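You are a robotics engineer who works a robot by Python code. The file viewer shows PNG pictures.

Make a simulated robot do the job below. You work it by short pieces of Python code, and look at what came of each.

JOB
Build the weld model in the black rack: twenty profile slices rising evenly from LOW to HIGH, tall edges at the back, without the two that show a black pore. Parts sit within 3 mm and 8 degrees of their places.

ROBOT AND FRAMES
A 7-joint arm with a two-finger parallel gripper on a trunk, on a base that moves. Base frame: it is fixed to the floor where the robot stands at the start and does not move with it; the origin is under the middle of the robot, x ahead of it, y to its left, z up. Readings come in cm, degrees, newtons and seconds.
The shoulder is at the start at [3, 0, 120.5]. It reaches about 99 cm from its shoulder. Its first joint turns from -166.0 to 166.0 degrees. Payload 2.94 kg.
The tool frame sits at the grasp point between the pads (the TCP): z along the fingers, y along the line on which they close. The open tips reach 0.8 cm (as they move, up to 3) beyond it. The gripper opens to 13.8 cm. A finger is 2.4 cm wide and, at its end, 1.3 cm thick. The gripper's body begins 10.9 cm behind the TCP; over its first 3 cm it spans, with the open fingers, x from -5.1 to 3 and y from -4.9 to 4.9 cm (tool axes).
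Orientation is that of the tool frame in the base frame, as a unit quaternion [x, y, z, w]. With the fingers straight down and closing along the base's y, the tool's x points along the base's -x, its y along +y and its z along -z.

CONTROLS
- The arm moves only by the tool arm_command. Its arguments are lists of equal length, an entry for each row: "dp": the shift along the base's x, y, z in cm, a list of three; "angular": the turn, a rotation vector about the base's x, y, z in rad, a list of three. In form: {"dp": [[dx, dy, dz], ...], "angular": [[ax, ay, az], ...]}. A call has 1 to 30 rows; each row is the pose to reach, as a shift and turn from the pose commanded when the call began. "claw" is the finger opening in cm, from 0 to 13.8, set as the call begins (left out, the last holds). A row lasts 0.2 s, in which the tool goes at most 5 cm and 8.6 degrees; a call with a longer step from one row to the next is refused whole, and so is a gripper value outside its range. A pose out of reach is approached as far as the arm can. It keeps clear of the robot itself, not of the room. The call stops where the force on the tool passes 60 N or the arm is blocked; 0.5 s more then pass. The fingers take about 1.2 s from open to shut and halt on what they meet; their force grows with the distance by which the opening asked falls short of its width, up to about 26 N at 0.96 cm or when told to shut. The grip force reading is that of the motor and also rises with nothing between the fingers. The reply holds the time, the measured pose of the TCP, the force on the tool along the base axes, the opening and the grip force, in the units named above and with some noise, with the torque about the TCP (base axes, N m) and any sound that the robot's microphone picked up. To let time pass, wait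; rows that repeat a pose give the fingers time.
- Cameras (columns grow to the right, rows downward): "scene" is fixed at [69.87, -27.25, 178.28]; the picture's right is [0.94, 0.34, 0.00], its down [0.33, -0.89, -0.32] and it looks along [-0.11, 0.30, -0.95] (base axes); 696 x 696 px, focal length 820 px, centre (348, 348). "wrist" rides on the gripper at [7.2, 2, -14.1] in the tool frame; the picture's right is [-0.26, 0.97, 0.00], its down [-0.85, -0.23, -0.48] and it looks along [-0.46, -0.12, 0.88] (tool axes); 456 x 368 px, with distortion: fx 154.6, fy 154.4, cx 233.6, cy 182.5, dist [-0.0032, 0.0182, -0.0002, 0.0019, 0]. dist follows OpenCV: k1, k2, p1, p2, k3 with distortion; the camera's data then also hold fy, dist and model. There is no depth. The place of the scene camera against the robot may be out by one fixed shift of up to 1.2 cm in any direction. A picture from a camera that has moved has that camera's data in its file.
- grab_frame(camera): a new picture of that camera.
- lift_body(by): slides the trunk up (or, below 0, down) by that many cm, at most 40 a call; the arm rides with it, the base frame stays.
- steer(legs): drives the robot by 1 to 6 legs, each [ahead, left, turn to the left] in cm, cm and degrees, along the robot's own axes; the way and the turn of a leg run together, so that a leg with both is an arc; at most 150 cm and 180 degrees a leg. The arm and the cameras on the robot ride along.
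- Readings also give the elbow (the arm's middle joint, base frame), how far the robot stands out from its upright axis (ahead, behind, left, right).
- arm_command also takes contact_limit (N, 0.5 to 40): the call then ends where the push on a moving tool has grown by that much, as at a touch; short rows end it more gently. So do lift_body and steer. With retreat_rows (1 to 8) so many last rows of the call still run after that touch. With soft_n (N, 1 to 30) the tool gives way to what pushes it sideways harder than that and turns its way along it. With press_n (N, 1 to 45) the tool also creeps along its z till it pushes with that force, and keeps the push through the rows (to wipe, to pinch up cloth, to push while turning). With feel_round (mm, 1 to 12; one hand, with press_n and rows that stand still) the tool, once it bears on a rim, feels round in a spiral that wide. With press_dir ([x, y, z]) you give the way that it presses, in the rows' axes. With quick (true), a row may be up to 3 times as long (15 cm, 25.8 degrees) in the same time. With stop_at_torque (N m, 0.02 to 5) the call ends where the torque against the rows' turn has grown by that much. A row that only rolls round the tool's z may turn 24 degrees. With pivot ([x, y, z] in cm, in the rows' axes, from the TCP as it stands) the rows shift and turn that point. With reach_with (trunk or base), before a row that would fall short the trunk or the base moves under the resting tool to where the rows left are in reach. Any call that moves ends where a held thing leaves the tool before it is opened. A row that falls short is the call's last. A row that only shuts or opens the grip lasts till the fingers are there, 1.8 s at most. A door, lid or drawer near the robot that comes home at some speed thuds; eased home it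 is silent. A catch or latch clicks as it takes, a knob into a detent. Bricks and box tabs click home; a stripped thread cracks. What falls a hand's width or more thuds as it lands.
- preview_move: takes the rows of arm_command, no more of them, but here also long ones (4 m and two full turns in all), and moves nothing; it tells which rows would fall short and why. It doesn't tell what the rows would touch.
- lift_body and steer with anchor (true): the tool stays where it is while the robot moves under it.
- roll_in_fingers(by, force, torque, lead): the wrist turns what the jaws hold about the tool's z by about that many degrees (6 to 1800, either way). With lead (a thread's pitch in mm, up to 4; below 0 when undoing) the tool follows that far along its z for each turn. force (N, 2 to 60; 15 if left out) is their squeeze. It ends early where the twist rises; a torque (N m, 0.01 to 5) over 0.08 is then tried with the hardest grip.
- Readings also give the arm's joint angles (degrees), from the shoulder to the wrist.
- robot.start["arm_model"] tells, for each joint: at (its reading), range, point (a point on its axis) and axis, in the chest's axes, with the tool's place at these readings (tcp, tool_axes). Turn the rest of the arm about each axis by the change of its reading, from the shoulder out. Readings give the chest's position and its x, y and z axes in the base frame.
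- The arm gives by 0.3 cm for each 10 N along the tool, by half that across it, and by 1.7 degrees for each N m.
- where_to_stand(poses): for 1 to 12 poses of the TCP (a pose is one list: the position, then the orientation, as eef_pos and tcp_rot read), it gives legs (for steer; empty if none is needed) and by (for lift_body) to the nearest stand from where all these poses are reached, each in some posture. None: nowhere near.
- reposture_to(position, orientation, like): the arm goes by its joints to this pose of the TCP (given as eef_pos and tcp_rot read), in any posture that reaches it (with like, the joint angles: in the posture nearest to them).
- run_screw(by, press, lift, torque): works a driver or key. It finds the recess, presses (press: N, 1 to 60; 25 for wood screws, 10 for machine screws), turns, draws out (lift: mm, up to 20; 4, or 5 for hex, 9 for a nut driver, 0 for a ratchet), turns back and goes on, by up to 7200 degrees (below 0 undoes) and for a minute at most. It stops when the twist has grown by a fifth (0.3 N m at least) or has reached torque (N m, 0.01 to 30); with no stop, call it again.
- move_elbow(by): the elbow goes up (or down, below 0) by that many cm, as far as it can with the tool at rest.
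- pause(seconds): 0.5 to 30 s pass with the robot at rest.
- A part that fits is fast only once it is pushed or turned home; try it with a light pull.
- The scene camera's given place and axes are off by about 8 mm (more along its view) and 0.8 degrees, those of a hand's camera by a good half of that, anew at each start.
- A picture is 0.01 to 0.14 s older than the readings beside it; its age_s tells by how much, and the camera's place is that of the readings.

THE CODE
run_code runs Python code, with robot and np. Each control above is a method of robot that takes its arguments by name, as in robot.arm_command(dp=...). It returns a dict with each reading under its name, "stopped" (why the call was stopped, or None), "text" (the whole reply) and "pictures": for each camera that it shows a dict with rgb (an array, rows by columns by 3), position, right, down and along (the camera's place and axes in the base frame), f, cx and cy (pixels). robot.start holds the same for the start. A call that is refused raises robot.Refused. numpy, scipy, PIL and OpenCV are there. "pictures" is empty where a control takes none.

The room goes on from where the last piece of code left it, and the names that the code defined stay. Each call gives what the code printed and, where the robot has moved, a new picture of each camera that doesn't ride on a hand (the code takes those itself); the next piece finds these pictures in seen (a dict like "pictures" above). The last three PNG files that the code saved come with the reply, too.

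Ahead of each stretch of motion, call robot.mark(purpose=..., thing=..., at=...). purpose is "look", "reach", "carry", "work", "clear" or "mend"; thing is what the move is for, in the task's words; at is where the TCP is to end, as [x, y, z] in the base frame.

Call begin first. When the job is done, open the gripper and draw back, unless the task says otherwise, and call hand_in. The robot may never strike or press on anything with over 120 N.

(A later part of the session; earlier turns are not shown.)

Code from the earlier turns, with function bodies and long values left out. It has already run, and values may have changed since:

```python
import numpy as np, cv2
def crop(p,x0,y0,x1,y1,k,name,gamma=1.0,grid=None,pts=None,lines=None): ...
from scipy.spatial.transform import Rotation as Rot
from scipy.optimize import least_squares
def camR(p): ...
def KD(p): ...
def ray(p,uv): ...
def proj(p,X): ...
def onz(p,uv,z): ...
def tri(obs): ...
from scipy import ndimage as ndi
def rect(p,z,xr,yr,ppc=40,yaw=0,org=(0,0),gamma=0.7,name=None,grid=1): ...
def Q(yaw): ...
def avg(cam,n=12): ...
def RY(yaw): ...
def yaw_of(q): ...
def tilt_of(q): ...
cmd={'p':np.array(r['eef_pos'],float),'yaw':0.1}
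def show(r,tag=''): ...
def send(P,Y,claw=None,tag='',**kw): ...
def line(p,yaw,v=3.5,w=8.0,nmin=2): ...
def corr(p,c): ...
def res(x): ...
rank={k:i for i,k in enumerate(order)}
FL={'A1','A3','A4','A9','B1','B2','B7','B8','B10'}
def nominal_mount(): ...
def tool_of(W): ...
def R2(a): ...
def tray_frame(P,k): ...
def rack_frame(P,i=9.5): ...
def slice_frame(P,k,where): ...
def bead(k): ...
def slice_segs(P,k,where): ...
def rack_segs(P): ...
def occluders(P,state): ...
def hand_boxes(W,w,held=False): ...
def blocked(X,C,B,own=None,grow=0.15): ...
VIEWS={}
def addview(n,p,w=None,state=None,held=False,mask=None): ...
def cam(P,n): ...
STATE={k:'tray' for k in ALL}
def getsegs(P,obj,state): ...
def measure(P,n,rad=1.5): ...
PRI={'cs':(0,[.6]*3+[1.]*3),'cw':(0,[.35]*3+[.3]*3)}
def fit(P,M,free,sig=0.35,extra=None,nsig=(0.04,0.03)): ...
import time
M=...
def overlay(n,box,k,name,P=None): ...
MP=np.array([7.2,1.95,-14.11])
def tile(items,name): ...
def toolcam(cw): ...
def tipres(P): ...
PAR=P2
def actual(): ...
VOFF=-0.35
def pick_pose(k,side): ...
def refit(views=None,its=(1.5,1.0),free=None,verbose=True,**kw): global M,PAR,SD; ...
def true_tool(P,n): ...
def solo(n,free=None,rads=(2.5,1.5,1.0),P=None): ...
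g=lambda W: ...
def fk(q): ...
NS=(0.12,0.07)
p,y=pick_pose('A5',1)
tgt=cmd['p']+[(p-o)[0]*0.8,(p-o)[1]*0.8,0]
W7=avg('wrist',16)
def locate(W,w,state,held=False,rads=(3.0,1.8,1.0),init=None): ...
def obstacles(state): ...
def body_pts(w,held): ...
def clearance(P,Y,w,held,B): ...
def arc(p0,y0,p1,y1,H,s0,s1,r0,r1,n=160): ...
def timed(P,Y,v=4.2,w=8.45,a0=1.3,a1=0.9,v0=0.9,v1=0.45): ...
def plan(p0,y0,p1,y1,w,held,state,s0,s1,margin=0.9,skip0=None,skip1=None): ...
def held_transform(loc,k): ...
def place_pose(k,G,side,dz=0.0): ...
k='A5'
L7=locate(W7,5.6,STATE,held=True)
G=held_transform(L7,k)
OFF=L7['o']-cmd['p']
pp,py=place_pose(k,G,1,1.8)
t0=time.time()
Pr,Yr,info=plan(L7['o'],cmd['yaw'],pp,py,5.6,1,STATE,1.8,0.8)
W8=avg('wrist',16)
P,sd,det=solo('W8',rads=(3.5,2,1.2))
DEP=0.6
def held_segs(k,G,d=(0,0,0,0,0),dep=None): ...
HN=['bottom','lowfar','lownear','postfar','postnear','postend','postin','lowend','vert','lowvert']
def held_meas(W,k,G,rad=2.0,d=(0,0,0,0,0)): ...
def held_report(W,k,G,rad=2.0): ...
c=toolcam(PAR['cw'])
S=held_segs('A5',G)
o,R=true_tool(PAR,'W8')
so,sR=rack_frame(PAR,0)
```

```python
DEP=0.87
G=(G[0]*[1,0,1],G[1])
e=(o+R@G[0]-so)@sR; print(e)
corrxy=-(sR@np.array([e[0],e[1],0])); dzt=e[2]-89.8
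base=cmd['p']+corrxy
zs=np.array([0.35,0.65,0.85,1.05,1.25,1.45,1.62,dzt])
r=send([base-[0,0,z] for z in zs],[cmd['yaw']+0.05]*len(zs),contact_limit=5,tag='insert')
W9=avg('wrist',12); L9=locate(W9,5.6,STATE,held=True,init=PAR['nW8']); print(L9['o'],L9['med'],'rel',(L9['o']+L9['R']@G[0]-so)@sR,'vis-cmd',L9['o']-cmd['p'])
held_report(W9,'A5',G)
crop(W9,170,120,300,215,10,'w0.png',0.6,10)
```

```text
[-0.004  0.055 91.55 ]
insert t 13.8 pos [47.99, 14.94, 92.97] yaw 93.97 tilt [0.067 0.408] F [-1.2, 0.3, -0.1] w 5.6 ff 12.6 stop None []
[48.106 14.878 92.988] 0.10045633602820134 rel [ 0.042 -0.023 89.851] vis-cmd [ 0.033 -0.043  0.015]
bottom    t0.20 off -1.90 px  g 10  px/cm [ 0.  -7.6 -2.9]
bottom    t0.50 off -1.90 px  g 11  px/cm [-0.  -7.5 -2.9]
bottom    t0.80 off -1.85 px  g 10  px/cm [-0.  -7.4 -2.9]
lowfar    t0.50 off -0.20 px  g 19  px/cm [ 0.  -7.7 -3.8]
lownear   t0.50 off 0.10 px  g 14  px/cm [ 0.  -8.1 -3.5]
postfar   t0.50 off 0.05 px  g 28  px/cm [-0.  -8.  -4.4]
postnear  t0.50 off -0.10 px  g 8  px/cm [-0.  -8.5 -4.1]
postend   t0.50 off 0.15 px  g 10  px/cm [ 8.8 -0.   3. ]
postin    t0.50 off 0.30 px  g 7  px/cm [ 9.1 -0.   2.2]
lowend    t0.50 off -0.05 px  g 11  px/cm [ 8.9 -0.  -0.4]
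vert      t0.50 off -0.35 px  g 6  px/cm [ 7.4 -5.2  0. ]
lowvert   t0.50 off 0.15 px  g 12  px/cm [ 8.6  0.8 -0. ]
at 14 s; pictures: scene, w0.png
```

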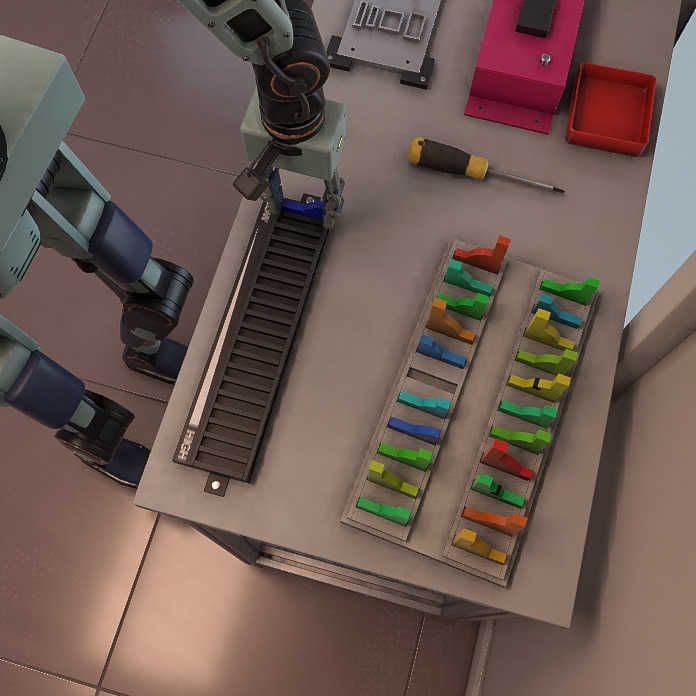

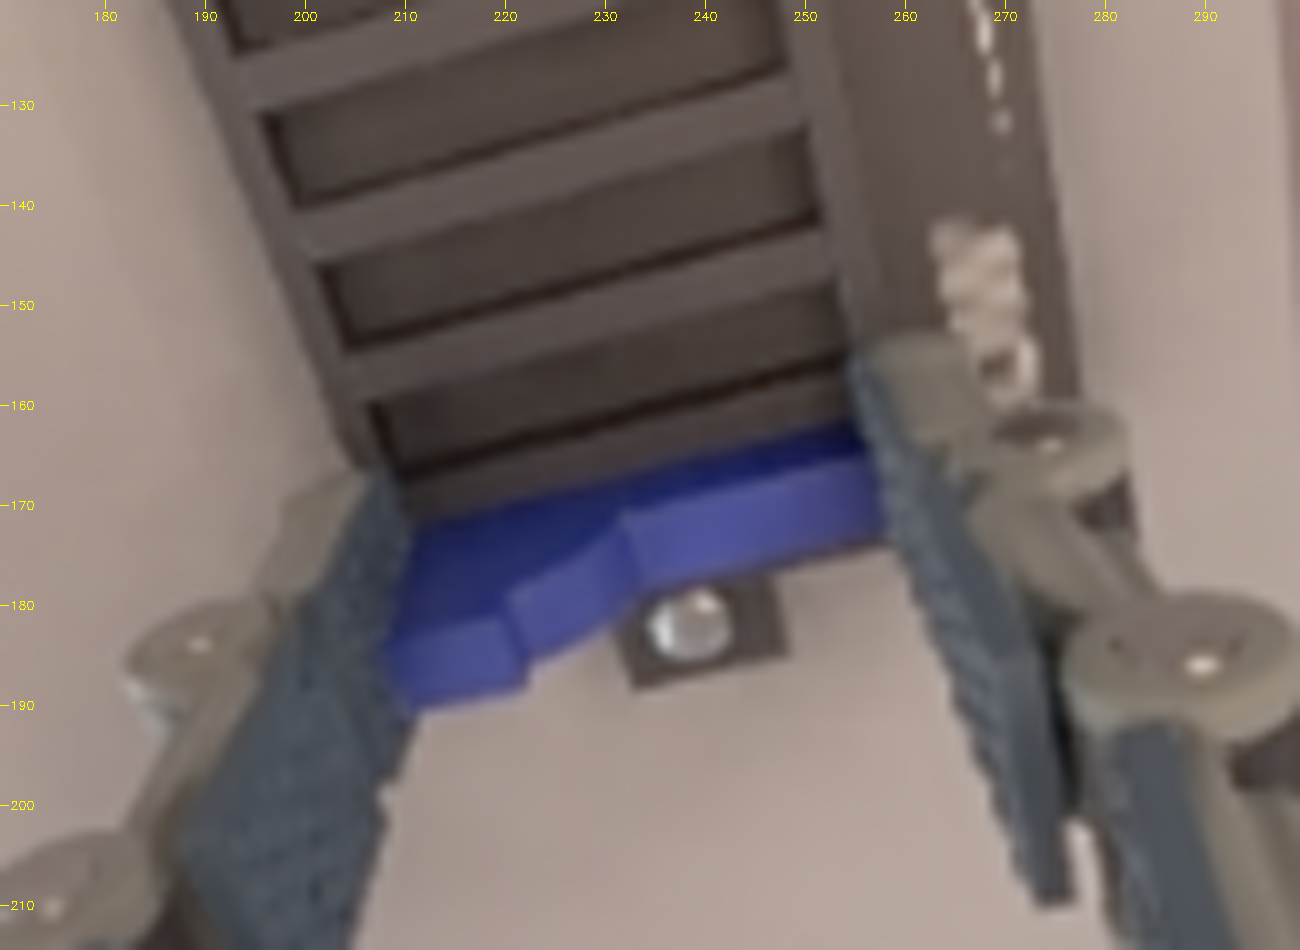

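```python
PAR['tray'][5]=89.75
OFFS={}   # (place, side) -> recent (vision - command)
OFFS[('t',1)]=np.array([0.0,-0.12,0.02,-0.1]); OFFS[('r',1)]=np.array([0.0,-0.03,-0.02,-0.1])
def getoff(pl,side): return OFFS.get((pl,side),OFFS[(pl,1)]*[1,1,1,0])
def setoff(pl,side,L):
    d=np.r_[L['o']-cmd['p'],(L['yaw']-cmd['yaw']+180)%360-180]
    OFFS[(pl,side)]=0.5*OFFS[(pl,side)]+0.5*d if (pl,side) in OFFS else d
    return d
NAME=lambda k:'profile slice %d of 20'%(rank[k]+1)
CUR={'side':1}; KEEP={}
def release(k,rel):
    robot.mark(purpose='clear',thing=NAME(k),at=cmd['p'].tolist())
    r=send([cmd['p']],[cmd['yaw']],claw=7.0,tag='open')
    assert r['gripper_width']>6.5
    PAR['r'+k]=np.clip(np.array(rel[:2],float),-0.07,0.07); STATE[k]='rack'
def reach(k):
    side=CUR['side']; p,y=pick_pose(k,side); of=getoff('t',side)
    p0=cmd['p']+getoff('r',side)[:3]
    Pr,Yr,info=plan(p0,cmd['yaw'],p,y-of[3],7.0,0,STATE,1.0,1.5,margin=0.8)
    f=np.linspace(0,1,len(Pr)+1)[1:,None]; Pr=Pr-(getoff('r',side)[:3]*(1-f)+of[:3]*f)
    robot.mark(purpose='reach',thing=NAME(k),at=p.tolist())
    r=send(Pr,Yr,tag='reach '+k+str(info)); assert not r['stopped']
    W=avg('wrist',10); L=locate(W,7.03,STATE); KEEP['reach'+k]=(W,dict(STATE)); d=setoff('t',side,L)
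    print('  at pick: err',L['o']-p,round((L['yaw']-y+180)%360-180,2),'vis-cmd',d,'fit',round(L['med'],2),L['cnt'])
    CUR.update(W=W,L=L,k=k); return L
def grip(k):
    side=CUR['side']; p,y=pick_pose(k,side); L=CUR['L']; e=L['o']-p; ey=(L['yaw']-y+180)%360-180
    assert L['med']<0.25 and L['cnt']>60 and np.abs(e).max()<0.45,'check'
    tgt=cmd['p']-0.8*e; ty=cmd['yaw']-0.8*ey
    if abs(e[0])>0.16 or e[2]<-0.12: send([tgt],[ty],tag='centre')
    r=send([tgt]*2,[ty]*2,claw=5.0,tag='close')
    if r['finger_force']<8: r=send([tgt],[ty],tag='close+')
    assert 5.3<r['gripper_width']<5.8 and r['finger_force']>8
    del STATE[k]
    W=avg('wrist',10); L=locate(W,5.6,STATE,held=True); G=held_transform(L,k)
    print('  gripped: err',L['o']-p,'G',G[0],'fit',round(L['med'],2),L['cnt'])
    # the pads centre and square the slice
    R=G[1]; u=np.array([0,np.sign(R[1,0]),0.]); z=R[:,2]-u*(u@R[:,2]); z/=np.linalg.norm(z)
    G=(G[0]*[1,0,1],np.c_[u,np.cross(z,u),z]); CUR.update(W=W,L=L,G=G)
rel=(L9['o']+L9['R']@G[0]-so)@sR
release('A5',rel)
reach('A7'); grip('A7')
crop(CUR['W'],150,110,320,240,8,'w0.png',0.7,10)
```

```text
open t 14.4 pos [47.99, 14.94, 92.98] yaw 94.13 tilt [ 0.252 -0.234] F [-1.0, 0.6, -0.6] w 7.04 ff 0.1 stop None []
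reach A7(np.float64(98.0), 2, 4, 12) t 17.2 pos [69.48, -6.65, 92.87] yaw 88.46 tilt [ 0.08  -0.082] F [0.7, 0.3, -0.2] w 6.97 ff 0.1 stop None []
  at pick: err [ 0.041 -0.012 -0.122] 0.02 vis-cmd [ 0.041 -0.132 -0.102 -0.084] fit 0.11 371
centre t 17.7 pos [69.42, -6.54, 92.96] yaw 88.46 tilt [ 0.162 -0.002] F [-0.5, 0.9, 0.5] w 7.0 ff 0.1 stop None []
close t 18.4 pos [69.43, -6.53, 92.96] yaw 88.46 tilt [ 0.162 -0.002] F [0.5, -0.5, -0.1] w 5.59 ff 12.8 stop None []
  gripped: err [0.005 0.095 0.001] G [-0.262  0.011  3.151] fit 0.18 381
at 18 s; pictures: scene, w0.png
```

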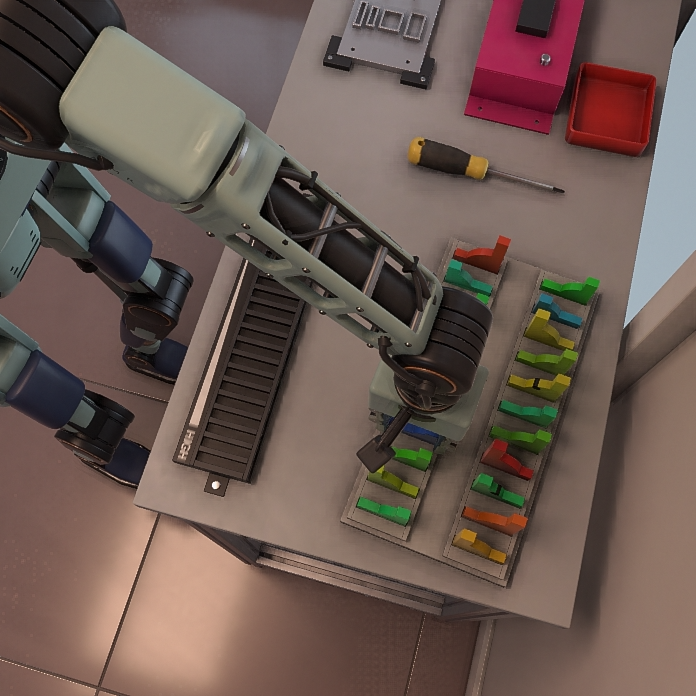

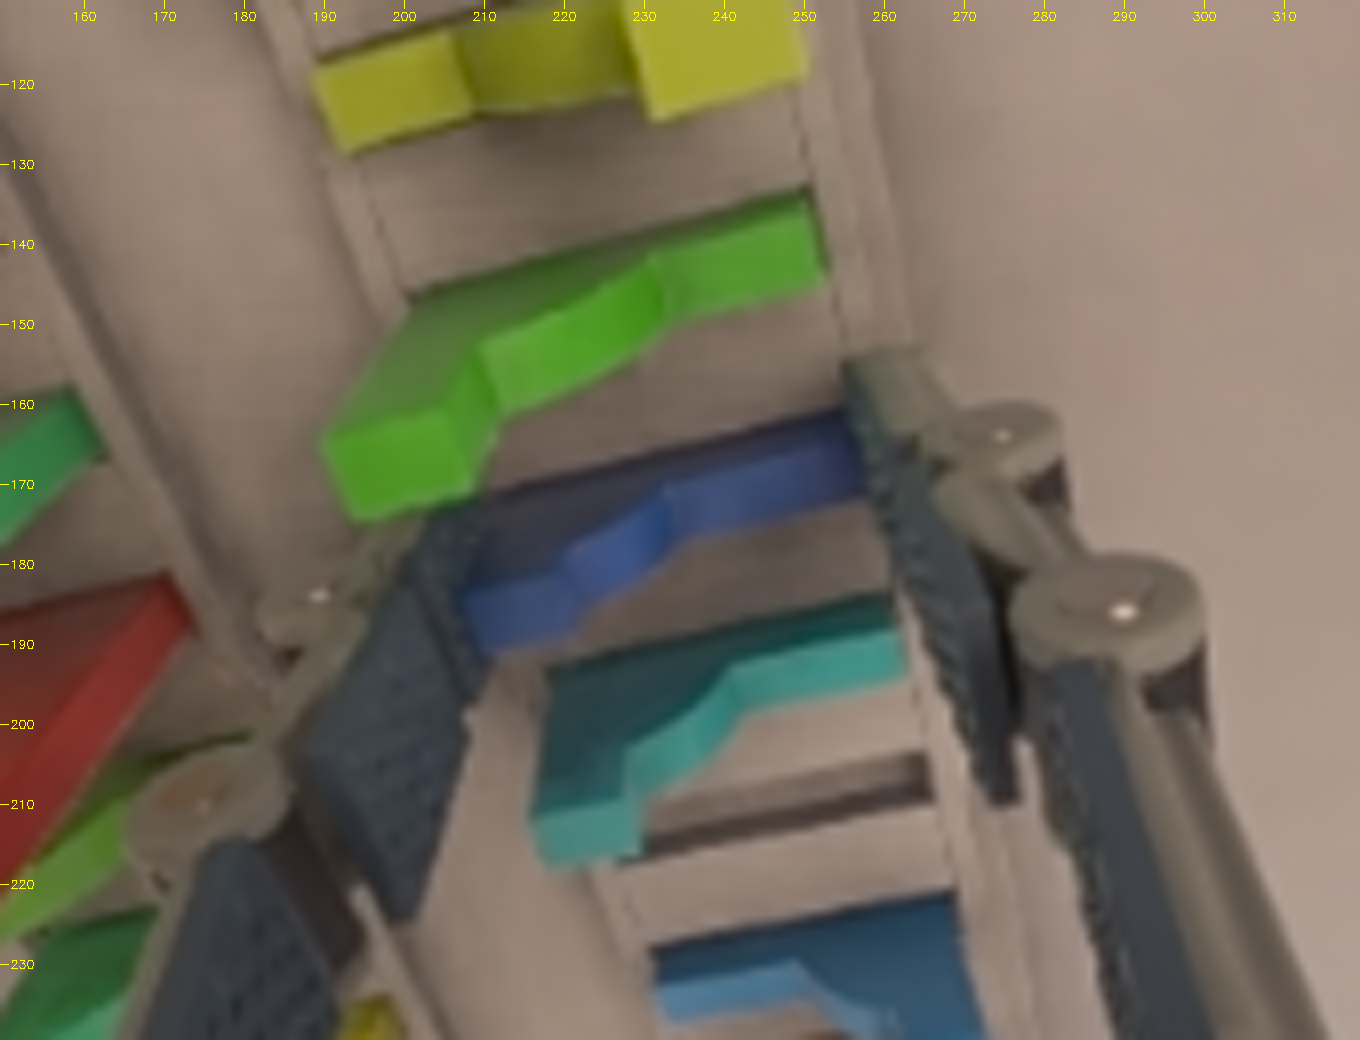

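```python
def held_fit(W,k,G,L=None,state=None,verbose=False,seated=False):
    c=toolcam(PAR['cw']); d=np.zeros(5)
    for rad in (1.6,0.9):
        ms=held_meas(W,k,G,rad,d); S=held_segs(k,G,d); use=[]
        for m in ms:
            j,t,uv,nr,g,s_=m
            if g<4 or (seated and j in (0,9)): continue
            if L is not None:
                X=np.array([S[j,0]+tt*(S[j,1]-S[j,0]) for tt in (0.15,t,0.85)])@L['R'].T+L['o']
                if blocked(X,L['cam']['position'],occluders(PAR,state),None,0.1).any(): continue
            use.append(m)
        def f(x):
            S=held_segs(k,G,x); e=np.array([(proj(c,S[j,0]+t*(S[j,1]-S[j,0]))[0]-uv)@nr/(0.15 if j<5 else 0.35) for j,t,uv,nr,g,s_ in use])
            return np.r_[np.sign(e)*np.sqrt(2*np.log1p(e*e/2)),x/np.array([0.015,0.08,0.025,0.4,0.2])]
        s=least_squares(f,d); d=s.x
    if verbose: print('  held edges',[(HN[m[0]],round(float(e),1)) for m,e in zip(use,s.fun)])
    R=Rot.from_rotvec([np.radians(d[3]),0,np.radians(d[4])]).as_matrix()
    return (G[0]+G[1]@d[:3],G[1]@R),d,len(use)
def relpose(L,G,k):
    so,sR=rack_frame(PAR,rank[k]); Rr=sR.T@L['R']@G[1]; bot=(L['o']+L['R']@(G[0]+G[1]@[0,0,-DEP])-so)@sR
    return np.r_[bot[:2],bot[2]+DEP-89.8],np.degrees([np.arctan2(Rr[1,0],Rr[0,0]),Rr[1,2],Rr[0,2]])
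HOV=1.35
def carry(k):
    side=CUR['side']; s2=-side if k in FL else side; G=CUR['G']; L=CUR['L']
    pp,py=place_pose(k,G,s2,HOV); of=getoff('r',s2); o0=L['o']-cmd['p']
    Pr,Yr,info=plan(L['o'],cmd['yaw'],pp,py-of[3],5.6,side*(-1 if k in FL else 1)*1,STATE,1.6,0.8)
    f=np.linspace(0,1,len(Pr)+1)[1:,None]; Pr=Pr-(o0*(1-f)+of[:3]*f)
    robot.mark(purpose='carry',thing=NAME(k)+' to its rack slot'+(', turned so that the tall edge is at the back' if k in FL else ''),at=(pp-[0,0,HOV]).tolist())
    if len(Pr)>30:
        n=len(Pr)-30; r=send(Pr[:n],Yr[:n],tag='lift'); assert not r['stopped']; Pr,Yr=Pr[n:],Yr[n:]
    r=send(Pr,Yr,tag='carry '+k+str(info)); assert not r['stopped']
    CUR['side']=s2; look(k,True)
def look(k,upd=False,verbose=False,seated=False):
    W=avg('wrist',14); L=locate(W,5.6,STATE,held=True); 
    if upd: d=setoff('r',CUR['side'],L); KEEP['hover'+k]=(W,dict(STATE))
    G,dd,n=held_fit(W,k,CUR['G'],L,STATE,verbose,seated); e,ang=relpose(L,G,k)
    print('  slice-slot',e,'ang',ang.round(2),'held d',dd,n,'fit',round(L['med'],2),L['cnt'],'vis-cmd',L['o']-cmd['p'])
    CUR.update(W=W,L=L,G2=G,e=e,ang=ang,dd=dd)
print(held_fit(CUR['W'],'A7',CUR['G'],CUR['L'],STATE,True,True)[1])
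carry('A7'); held_report(CUR['W'],'A7',CUR['G'])
crop(CUR['W'],170,120,300,215,10,'w0.png',0.6,10)
```

```text
held edges [('lowfar', 0.1), ('lownear', 0.4), ('postfar', -1.0), ('postnear', 0.2), ('postend', 0.8), ('lowend', 0.8)]
[-0.007 -0.011 -0.006  0.111 -0.063]
carry A7(np.float64(98.6), 4, 9, 12) t 21.2 pos [48.24, 13.37, 94.46] yaw 94.46 tilt [-0.084  0.078] F [0.1, 0.1, -0.6] w 5.59 ff 13.3 stop None []
  slice-slot [ 0.036 -0.032  1.338] ang [-0.12 -0.4   0.18] held d [-0.004 -0.017 -0.007  0.243 -0.061] 12 fit 0.1 212 vis-cmd [ 0.054 -0.048 -0.025]
bottom    t0.20 off 0.10 px  g 12  px/cm [ 0.  -7.6 -2.9]
bottom    t0.50 off 0.10 px  g 13  px/cm [-0.  -7.5 -2.9]
bottom    t0.80 off 0.15 px  g 12  px/cm [-0.  -7.5 -2.8]
lowfar    t0.50 off 0.25 px  g 10  px/cm [ 0.  -7.8 -3.7]
lownear   t0.50 off 0.10 px  g 11  px/cm [ 0.  -8.2 -3.4]
postfar   t0.50 off 0.55 px  g 10  px/cm [ 0.  -8.2 -4.5]
postnear  t0.50 off 0.30 px  g 6  px/cm [-0.  -8.6 -4.2]
postend   t0.50 off -0.05 px  g 11  px/cm [ 9.  -0.   3.1]
postin    t0.50 off -0.15 px  g 6  px/cm [ 9.3 -0.   2.3]
lowend    t0.50 off -0.10 px  g 9  px/cm [ 8.9 -0.  -0.4]
vert      t0.50 off -0.05 px  g 7  px/cm [ 7.4 -5.3  0. ]
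lowvert   t0.50 off 0.00 px  g 9  px/cm [ 8.6  0.9 -0. ]
at 21 s; pictures: scene, w0.png
```

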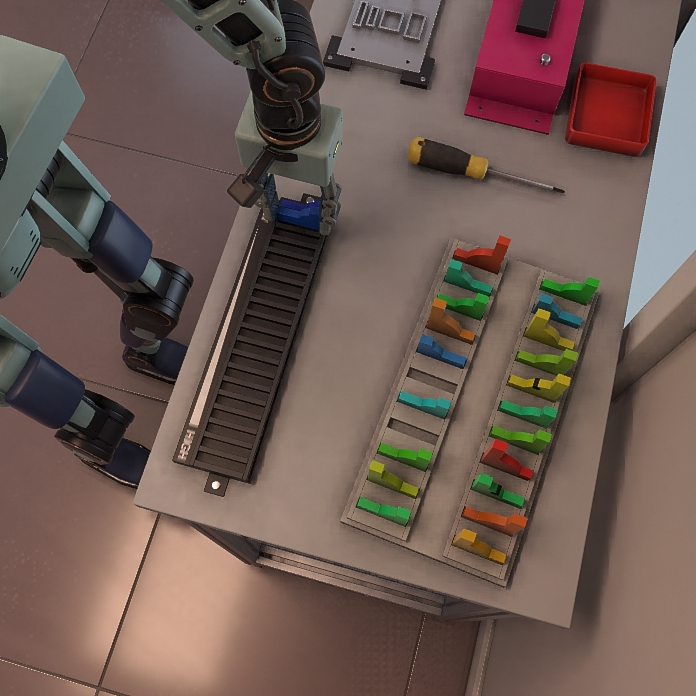

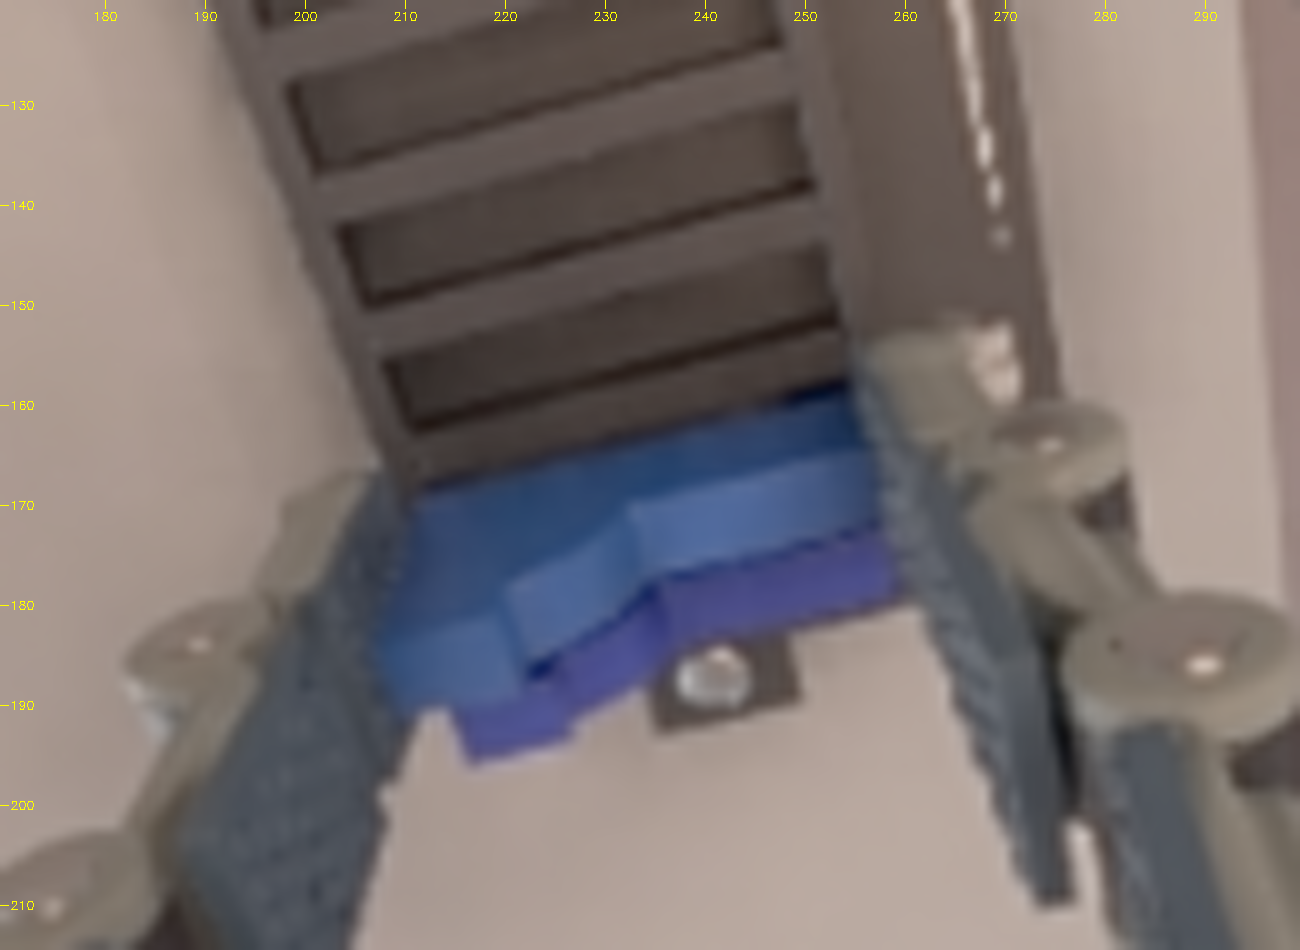

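```python
INS=[]
def insert(k,gain=0.85):
    e,ang=CUR['e'],CUR['ang']; so,sR=rack_frame(PAR,rank[k])
    assert CUR['L']['med']<0.25 and np.abs(e[:2]).max()<0.35 and abs(ang[0])<1.5 and abs(ang[1])<1.5,'check hover'
    base=cmd['p']-gain*(sR@np.array([e[0],e[1],0])); ty=cmd['yaw']-gain*ang[0]; h=e[2]; v0=CUR['L']['o']-cmd['p']
    first=[0.1] if np.abs(e[:2]).max()>0.1 else []
    zs=first+[h-z for z in (1.08,0.88,0.68,0.46,0.24,0.08,0.0)]
    r=send([base-[0,0,z] for z in zs],[ty]*len(zs),contact_limit=5,tag='insert')
    look(k,seated=True); INS.append((k,CUR['side'],e,v0,CUR['L']['o']-cmd['p'],CUR['e'],r['ft_force'],r['stopped']))
    ok=CUR['e'][2]<0.15 and np.abs(CUR['e'][:2]).max()<0.15 and abs(CUR['dd'][3])<1 and abs(CUR['dd'][1])<0.1
    print('  seated' if ok else '  NOT SEATED'); return ok
if insert('A7'):
    release('A7',CUR['e']); reach('A4'); grip('A4'); carry('A4')
    held_report(CUR['W'],'A4',CUR['G'])
crop(CUR['W'],170,120,300,215,10,'w0.png',0.6,10); crop(CUR['W'],0,0,456,368,3,'w1.png',0.7,20)
```

```text
insert t 22.9 pos [48.06, 13.4, 92.91] yaw 94.46 tilt [ 0. -0.] F [0.7, -0.1, 1.0] w 5.59 ff 12.9 stop None []
  slice-slot [0.033 0.033 0.037] ang [ 0.01 -0.3   0.19] held d [-0.006 -0.002 -0.001  0.137 -0.013] 8 fit 0.1 195 vis-cmd [ 0.082 -0.022  0.006]
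  seated
open t 23.5 pos [48.05, 13.4, 92.91] yaw 94.46 tilt [ 0. -0.] F [-0.6, 0.3, -0.6] w 7.05 ff 0.3 stop None []
reach A4(np.float64(101.0), 9, 9, 11) t 26.1 pos [69.74, 3.77, 93.0] yaw 88.79 tilt [-0.082 -0.08 ] F [-0.5, 1.0, -1.1] w 7.05 ff 0.0 stop None []
  at pick: err [0.053 0.063 0.03 ] 0.28 vis-cmd [ 0.073 -0.063 -0.011  0.187] fit 0.11 353
close t 26.5 pos [69.51, 3.6, 92.93] yaw 88.22 tilt [ 0.08  -0.082] F [0.0, -0.2, 0.1] w 5.61 ff 12.7 stop None []
  gripped: err [-0.048  0.01   0.008] G [ 0.354 -0.046  3.158] fit 0.11 330
carry A4(np.float64(100.6), 2, 4, 25) t 31.9 pos [48.21, 11.65, 94.22] yaw -85.54 tilt [-0.24 -0.09] F [-0.3, 0.1, -0.1] w 5.61 ff 12.6 stop None []
  slice-slot [-0.025  0.137  1.278] ang [0.11 0.58 0.17] held d [-0.009 -0.013 -0.    -0.358  0.134] 9 fit 0.1 99 vis-cmd [ 0.011  0.127 -0.093]
bottom    t0.20 off 0.25 px  g 18  px/cm [-0.  -7.7  2.7]
bottom    t0.50 off 0.65 px  g 9  px/cm [ 0.  -7.8  2.7]
bottom    t0.80 off 2.00 px  g 0  px/cm [ 0.  -7.9  2.7]
lowfar    t0.50 off 0.20 px  g 16  px/cm [-0.  -7.8  3.5]
lownear   t0.50 off 0.10 px  g 9  px/cm [-0.  -8.2  3.2]
postfar   t0.50 off -0.20 px  g 17  px/cm [ 0.  -8.8  4.6]
postnear  t0.50 off -0.20 px  g 8  px/cm [ 0.  -9.4  4.2]
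postend   t0.50 off -0.40 px  g 11  px/cm [10.3  0.   0.5]
postin    t0.50 off -0.40 px  g 10  px/cm [10.1  0.  -0.5]
lowend    t0.50 off -0.40 px  g 5  px/cm [ 8.3  0.  -2.5]
vert      t0.50 off 0.05 px  g 15  px/cm [-9.8 -1.1  0. ]
lowvert   t0.50 off -0.25 px  g 13  px/cm [-6.7  5.2 -0. ]
at 32 s; pictures: scene, w0.png, w1.png
```

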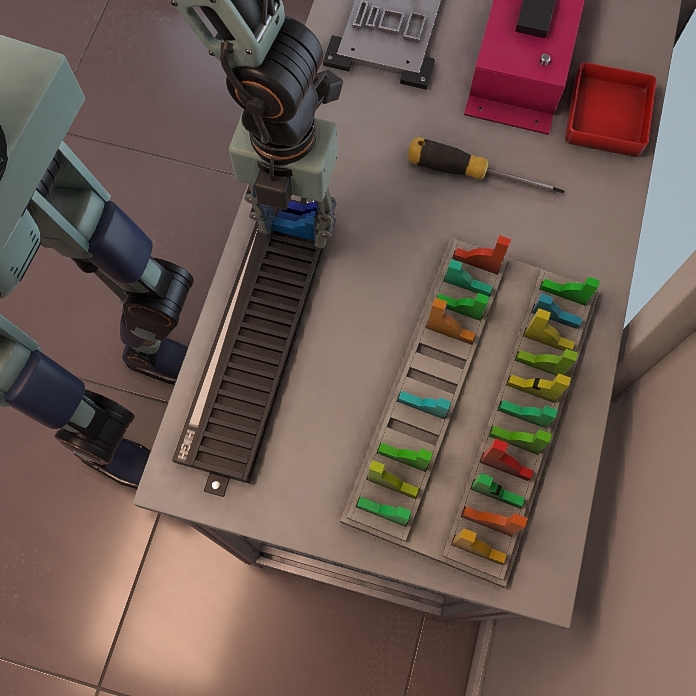

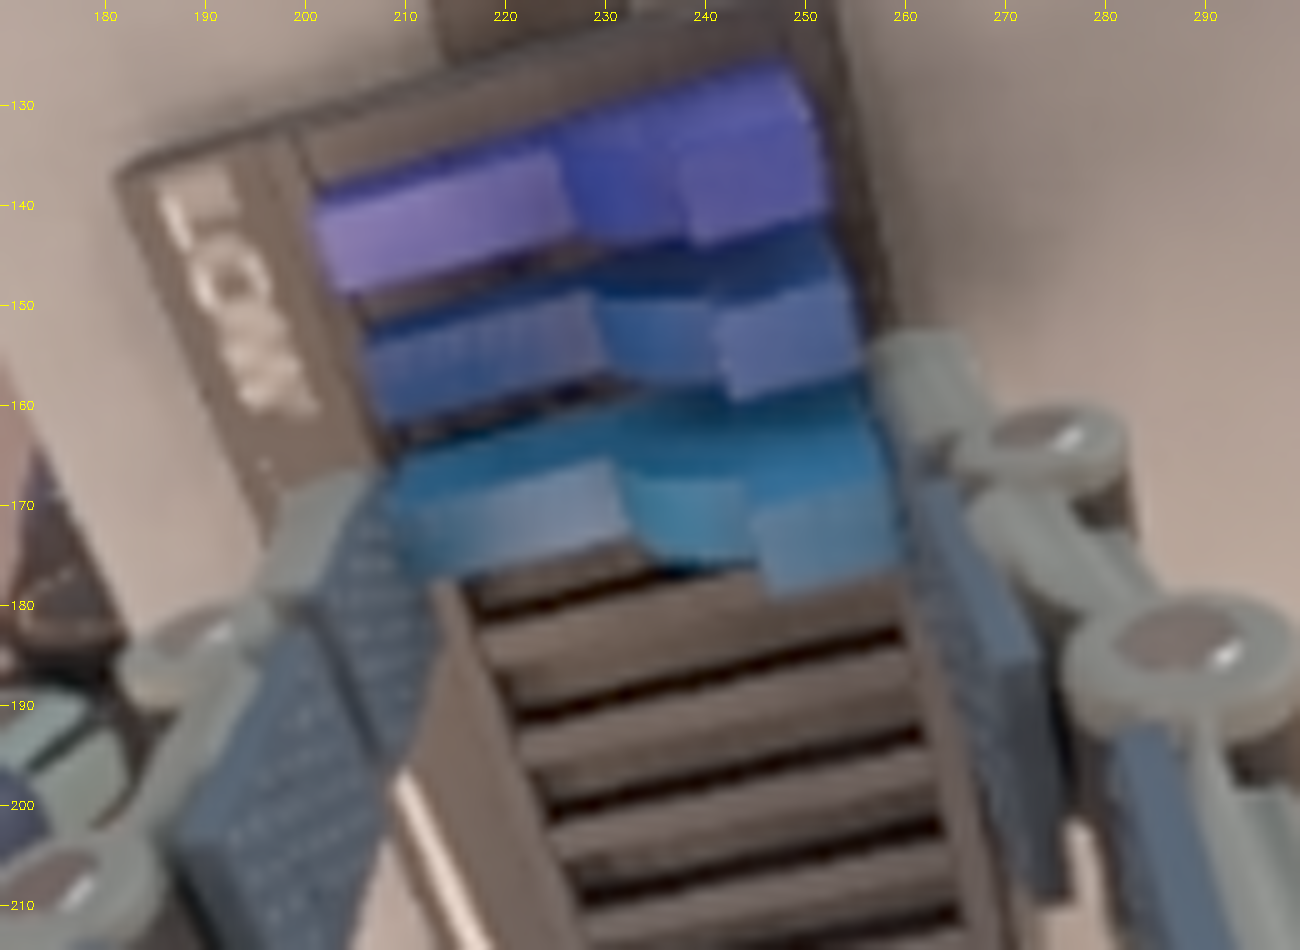

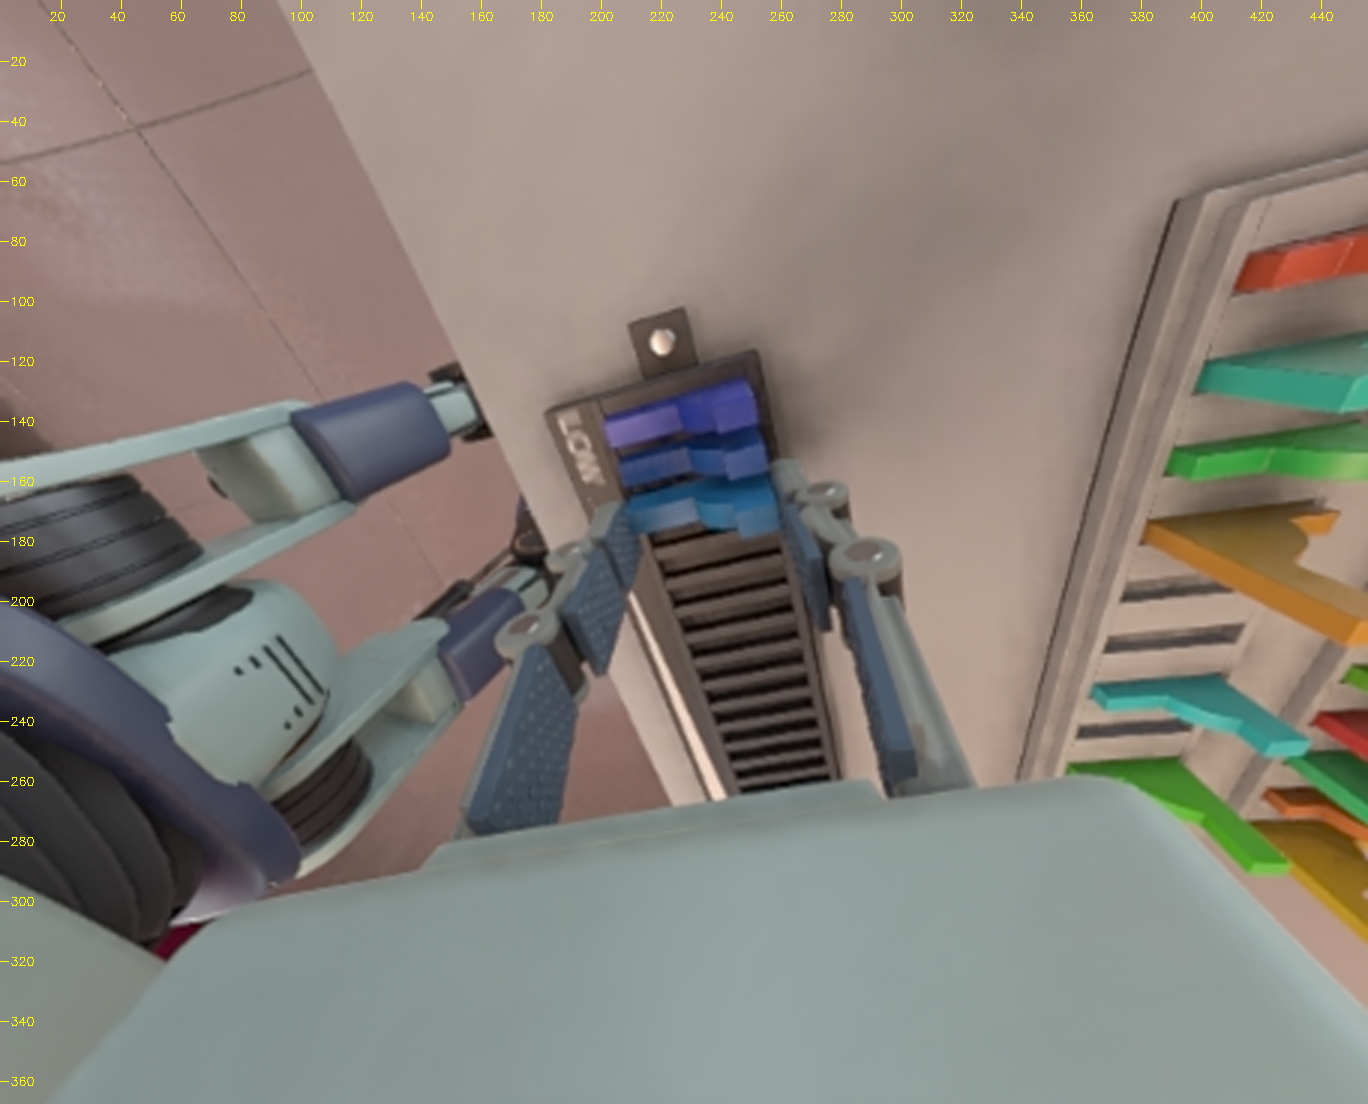

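```python
addview('W10',CUR['W'],5.6,STATE,held=True); PAR['nW10']=CUR['L']['n'].copy()
Wk,Sk=KEEP['hoverA7']; addview('W11',Wk,5.6,Sk,held=True); P,_,_=solo('W11'); PAR['nW11']=P['nW11']
Wk,Sk=KEEP['reachA7']; addview('W12',Wk,7.0,Sk); P,_,_=solo('W12'); PAR['nW12']=P['nW12']
PRI['dz']=(0,[0.03])
refit(views=['W10','W11','W12'],its=(1.2,1.0),nsig=NS); print(PAR['rA5'],PAR['rA7'])
overlay('W10',(170,90,456,300),5,'w1.png')
look('A4',verbose=True); print(CUR['L']['sd'])
def scene_check(k,name=None):
    S=avg('scene',8); c=corr(S,PAR['cs']); L=CUR['L']; gp,gR=CUR['G2']; o=L['o']+L['R']@gp; R=L['R']@gR
    Ls,T,pw,zl=PAR['sl']; zl-=89.8; h=PAR['s'+k][2]-89.8; a=Ls/2;b=T/2; toe=a-pw-bead(k)-0.25
    segs={'bottom':[(-2.2,-b,-DEP),(1.8,-b,-DEP)],'lownear':[(-2.2,-b,zl),(toe,-b,zl)],'postnear':[(a-pw+.2,-b,h),(a-.4,-b,h)]}
    im=S['rgb'].astype(np.float32); co=[ndi.spline_filter(im[...,j],3) for j in range(3)]; ss=np.arange(-2,2.01,0.05); out={};pts=[]
    for n,(A,B) in segs.items():
        X=(np.array(A)+np.linspace(0,1,15)[:,None]*(np.array(B)-A))@R.T+o; uv=proj(c,X); dv=uv[-1]-uv[0]; dv/=np.linalg.norm(dv); nr=np.array([-dv[1],dv[0]]); pts+=[uv[0],uv[-1]]
        g=lambda off:np.stack([ndi.map_coordinates(cj,[uv[:,1:2]+nr[1]*(ss+off),uv[:,0:1]+nr[0]*(ss+off)],order=3,prefilter=False) for cj in co],-1).mean(0)
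        prof=g(.5)-g(-.5); ch=prof-prof.mean(-1,keepdims=True); Gm=np.sqrt((ch**2).sum(-1)+0.3*prof.mean(-1)**2); i=Gm.argmax()
        J=(proj(c,X[7]+0.01*R[:,1])-uv[7])[0]@nr/0.01; out[n]=(round(ss[i]/J,3),round(Gm[i]))
    if name: u,v=proj(c,o)[0].astype(int); crop(S,u-50,v-50,u+50,v+40,12,name,0.6,10,pts=pts)
    return out
print('scene: shift along the rack seen',scene_check('A4','s1.png'))
```

```text
{'S0': (666, 0.1), 'W0': (228, 0.08), 'W1': (301, 0.14), 'W2': (361, 0.17), 'W3': (455, 0.14), 'W4': (392, 0.11), 'W6': (405, 0.11), 'W8': (205, 0.1), 'W10': (97, 0.1), 'W11': (212, 0.1), 'W12': (371, 0.1)}
cs [ 0.517  0.194  0.15  -0.734  1.058 -1.888] [0.096 0.107 0.094 0.179 0.165 0.185]
cw [-0.073 -0.195 -0.425  0.125  0.011  0.105] [0.058 0.071 0.087 0.028 0.066 0.126]
tray [75.108 -0.131 -1.525  3.198  5.502 89.75 ] [0.044 0.046 0.101 0.006 0.012 1.   ]
sl [ 5.571  0.968  1.357 90.724] [0.013 0.006 0.009 0.144]
rack [49.3   -0.826  4.496  1.699 89.749] [0.034 0.034 0.104 0.003 0.144]
slot [ 5.709  1.127  3.4   17.1   88.6  ] [0.015 0.007 1.    1.    1.   ]
nW0 [ 0.02   0.042 -0.073  0.02  -0.017  0.019] [0.092 0.077 0.077 0.058 0.059 0.058]
nW1 [ 0.028  0.05  -0.007  0.017 -0.01  -0.002] [0.089 0.079 0.076 0.056 0.057 0.055]
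nW2 [-0.026  0.029  0.02   0.028  0.009  0.023] [0.083 0.079 0.061 0.049 0.052 0.041]
nW3 [ 0.015  0.015 -0.002  0.051 -0.021  0.055] [0.075 0.062 0.05  0.036 0.037 0.031]
tip [1.205 2.69  0.811 0.03 ] [0.018 0.146 0.13  0.044]
nW4 [-0.022 -0.004  0.085  0.024  0.038  0.064] [0.068 0.059 0.048 0.033 0.033 0.029]
nW6 [-0.075 -0.101 -0.087 -0.062  0.01   0.015] [0.066 0.059 0.048 0.033 0.033 0.029]
dz [0.004] [0.03]
nW8 [ 0.05  -0.    -0.017 -0.009 -0.019 -0.056] [0.097 0.086 0.065 0.043 0.045 0.04 ]
nW10 [ 0.082 -0.035 -0.028 -0.018 -0.047  0.071] [0.094 0.092 0.09  0.053 0.056 0.05 ]
nW11 [ 0.03   0.029  0.011  0.023  0.004 -0.029] [0.096 0.086 0.064 0.042 0.044 0.04 ]
nW12 [-0.042 -0.042  0.09  -0.061 -0.012 -0.186] [0.071 0.059 0.05  0.036 0.036 0.029]
[ 0.047 -0.058] [0.054 0.002]
  held edges [('lowfar', -0.7), ('lownear', -0.1), ('postfar', 0.3), ('postnear', 0.4), ('postend', 0.8), ('postin', 0.8), ('lowend', 0.9), ('vert', 0.1), ('lowvert', 0.3)]
  slice-slot [-0.021  0.109  1.27 ] ang [0.13 0.49 0.2 ] held d [-0.01  -0.008  0.001 -0.294  0.108] 9 fit 0.1 97 vis-cmd [ 0.018  0.098 -0.103]
[0.144 0.142 0.056 0.05  0.059 0.065]
scene: shift along the rack seen {'bottom': (np.float64(0.094), 17), 'lownear': (np.float64(0.066), 13), 'postnear': (np.float64(0.065), 12)}
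at 32 s; pictures: w1.png, s1.png
```

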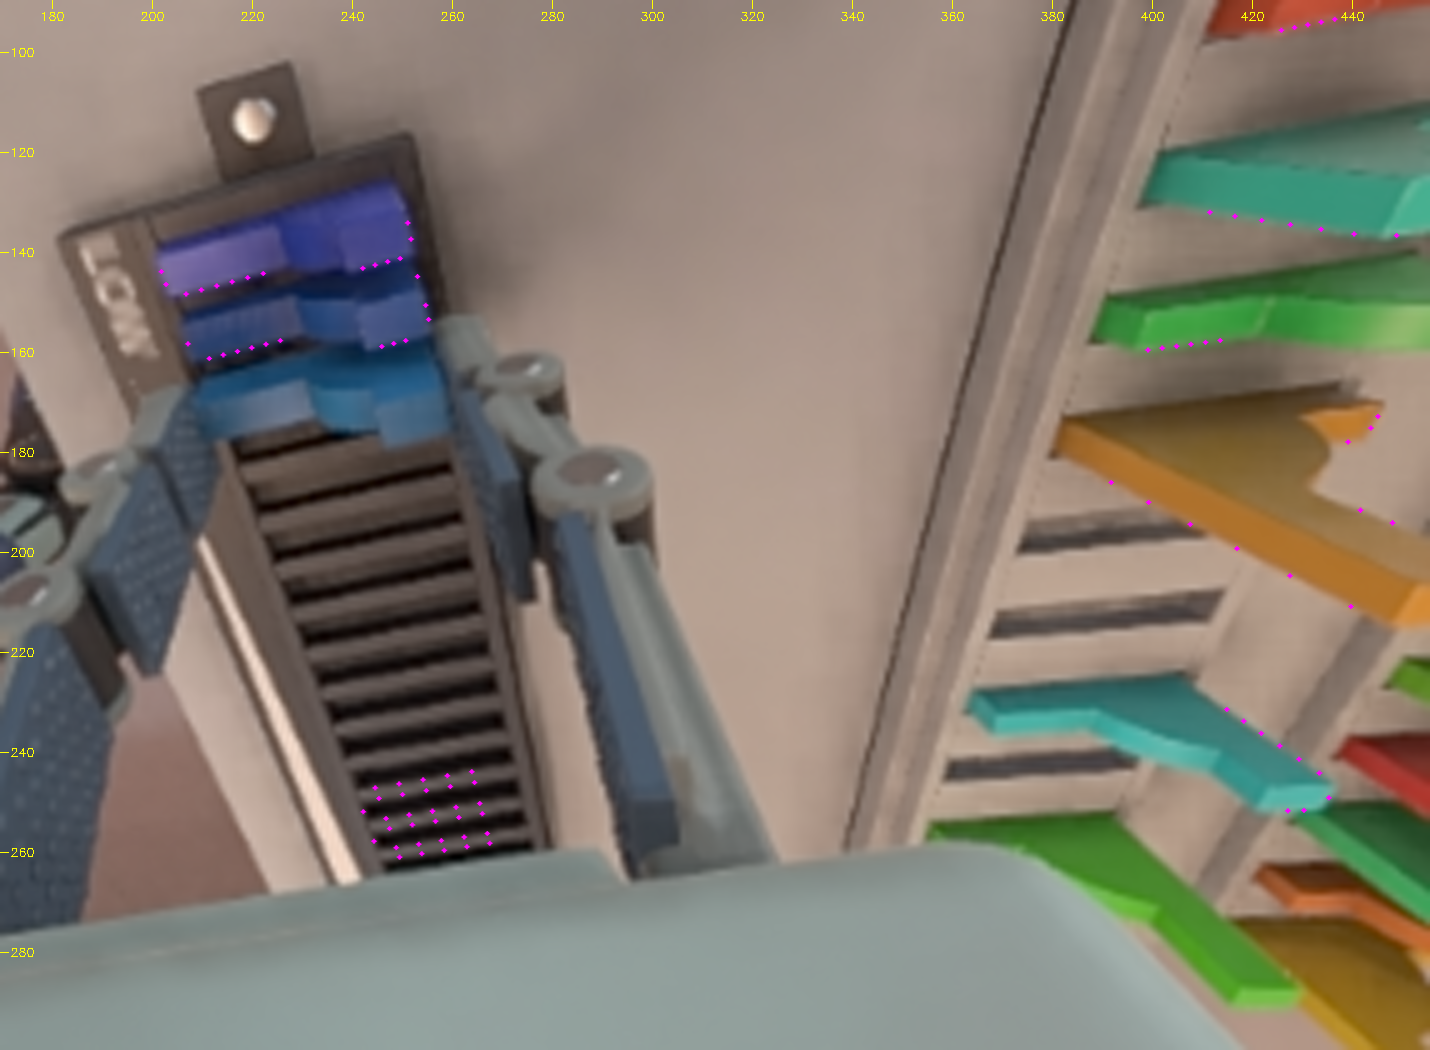

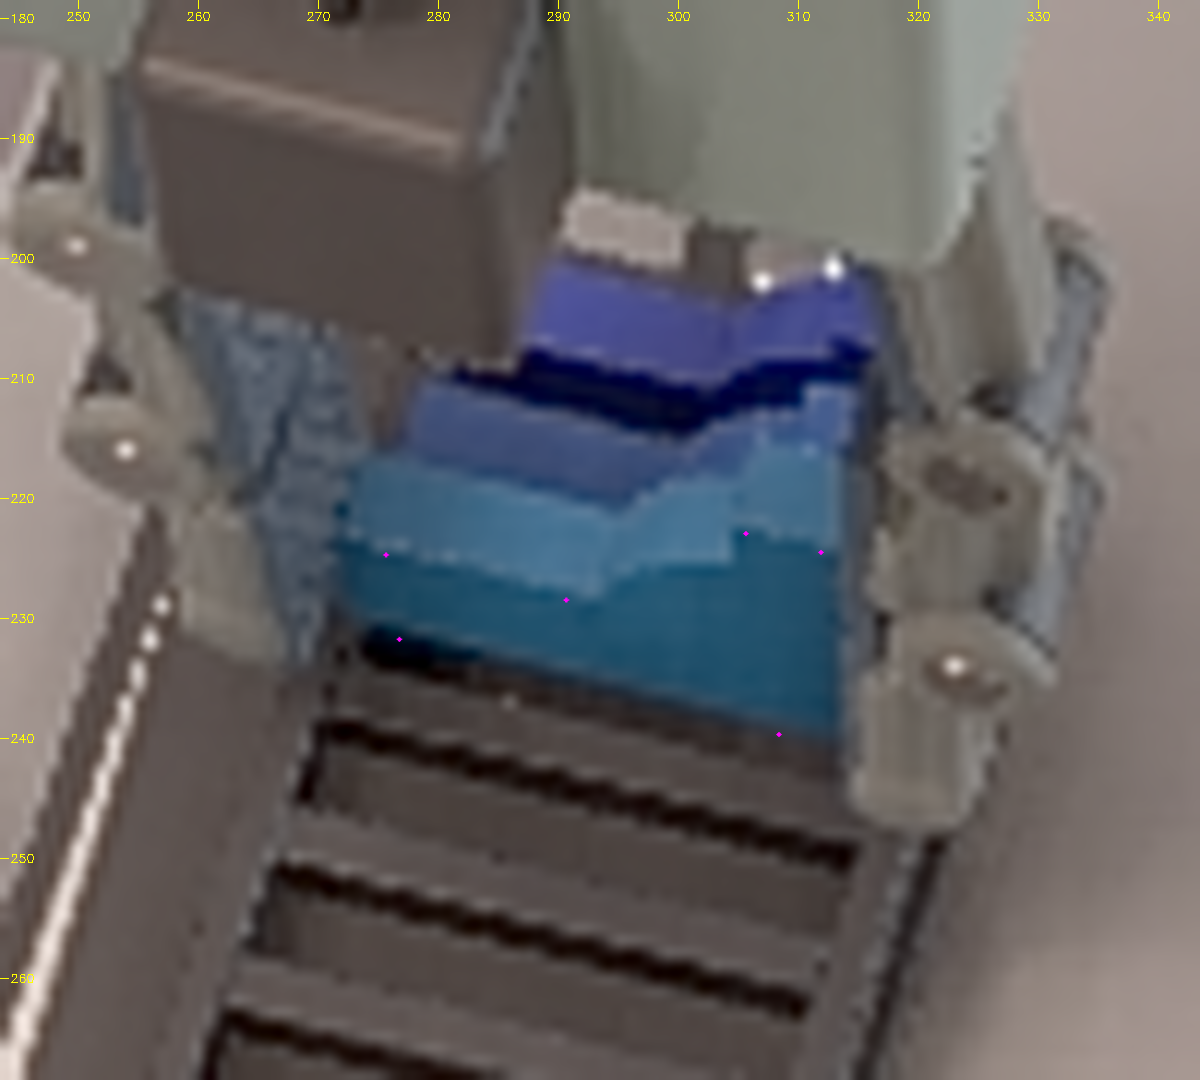

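```python
_hb=hand_boxes
def hand_boxes(W,w,held=False):
    if not isinstance(held,tuple): return _hb(W,w,held)
    B=_hb(W,w,False); k,(gp,gR)=held; o,R=tool_of(W); zl=PAR['sl'][3]-89.8; h=PAR['s'+k][2]-89.8; bl=bead(k); a=2.8;b=0.62;pw=1.5
    for lo,hi in [((-a,-b,-DEP-.1),(a,b,zl+.1)),((a-pw,-b,0),(a,b,h+.1)),((a-pw-bl-.2,-b,0),(a,b,min(h,zl+bl+.4)))]: B.append((o+R@gp,R@gR,np.array(lo),np.array(hi),'hand'))
    return B
def locate(W,w,state,held=False,rads=(3.0,1.8,1.0),zc=None):
    addview('Wt',W,w,state,held); P=dict(PAR)
    def ex(Pq):
        o,R=true_tool(Pq,'Wt'); return np.r_[(o[2]-zc+0.02)/0.06,np.degrees(R[:2,2])/0.2]
    for rad in rads:
        P,sd,det=fit(P,{'Wt':measure(P,'Wt',rad)},['nWt'],nsig=(0.2,0.15),extra=ex if zc else None)
    o,R=true_tool(P,'Wt'); c=cam(P,'Wt'); nn=P['nWt'].copy()
    del VIEWS['Wt'],PAR['nWt']
    return dict(o=o,R=R,cam=c,n=nn,med=float(np.median(abs(det['Wt'][0]))),cnt=len(det['Wt'][0]),sd=sd['nWt'],yaw=yaw_of(Rot.from_matrix(R).as_quat()))
def look(k,upd=False,verbose=False,seated=False):
    W=avg('wrist',14); L=locate(W,5.6,STATE,held=(k,CUR['G']),zc=None if seated and CUR.get('stop') else cmd['p'][2])
    if upd: d=setoff('r',CUR['side'],L); KEEP['hover'+k]=(W,dict(STATE),CUR['G'])
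    G,dd,n=held_fit(W,k,CUR['G'],L,STATE,verbose,seated); e,ang=relpose(L,G,k)
    print('  slice-slot',e,'ang',ang.round(2),'held d',dd,n,'fit',round(L['med'],2),L['cnt'],'vis-cmd',L['o']-cmd['p'])
    CUR.update(W=W,L=L,G2=G,e=e,ang=ang,dd=dd)
VIEWS['W10']['held']=('A4',CUR['G'])
refit(views=['W10'],its=(1.2,1.0),nsig=NS,verbose=False); print(PAR['rA5'],PAR['rA7'],PAR['rack'],PAR['slot'],PAR['nW10'])
overlay('W10',(170,90,330,280),7,'w1.png')
look('A4'); print(scene_check('A4'))
```

```text
[ 0.049 -0.056] [0.058 0.005] [49.299 -0.827  4.498  1.699 89.751] [ 5.71   1.126  3.4   17.1   88.6  ] [ 0.08  -0.034 -0.021 -0.016 -0.05   0.075]
  slice-slot [-0.024  0.121  1.31 ] ang [0.12 0.43 0.24] held d [-0.009 -0.011  0.001 -0.325  0.121] 9 fit 0.1 175 vis-cmd [ 0.015  0.105 -0.063]
{'bottom': (np.float64(0.067), 17), 'lownear': (np.float64(0.04), 13), 'postnear': (np.float64(0.039), 12)}
at 32 s; pictures: w1.png
```

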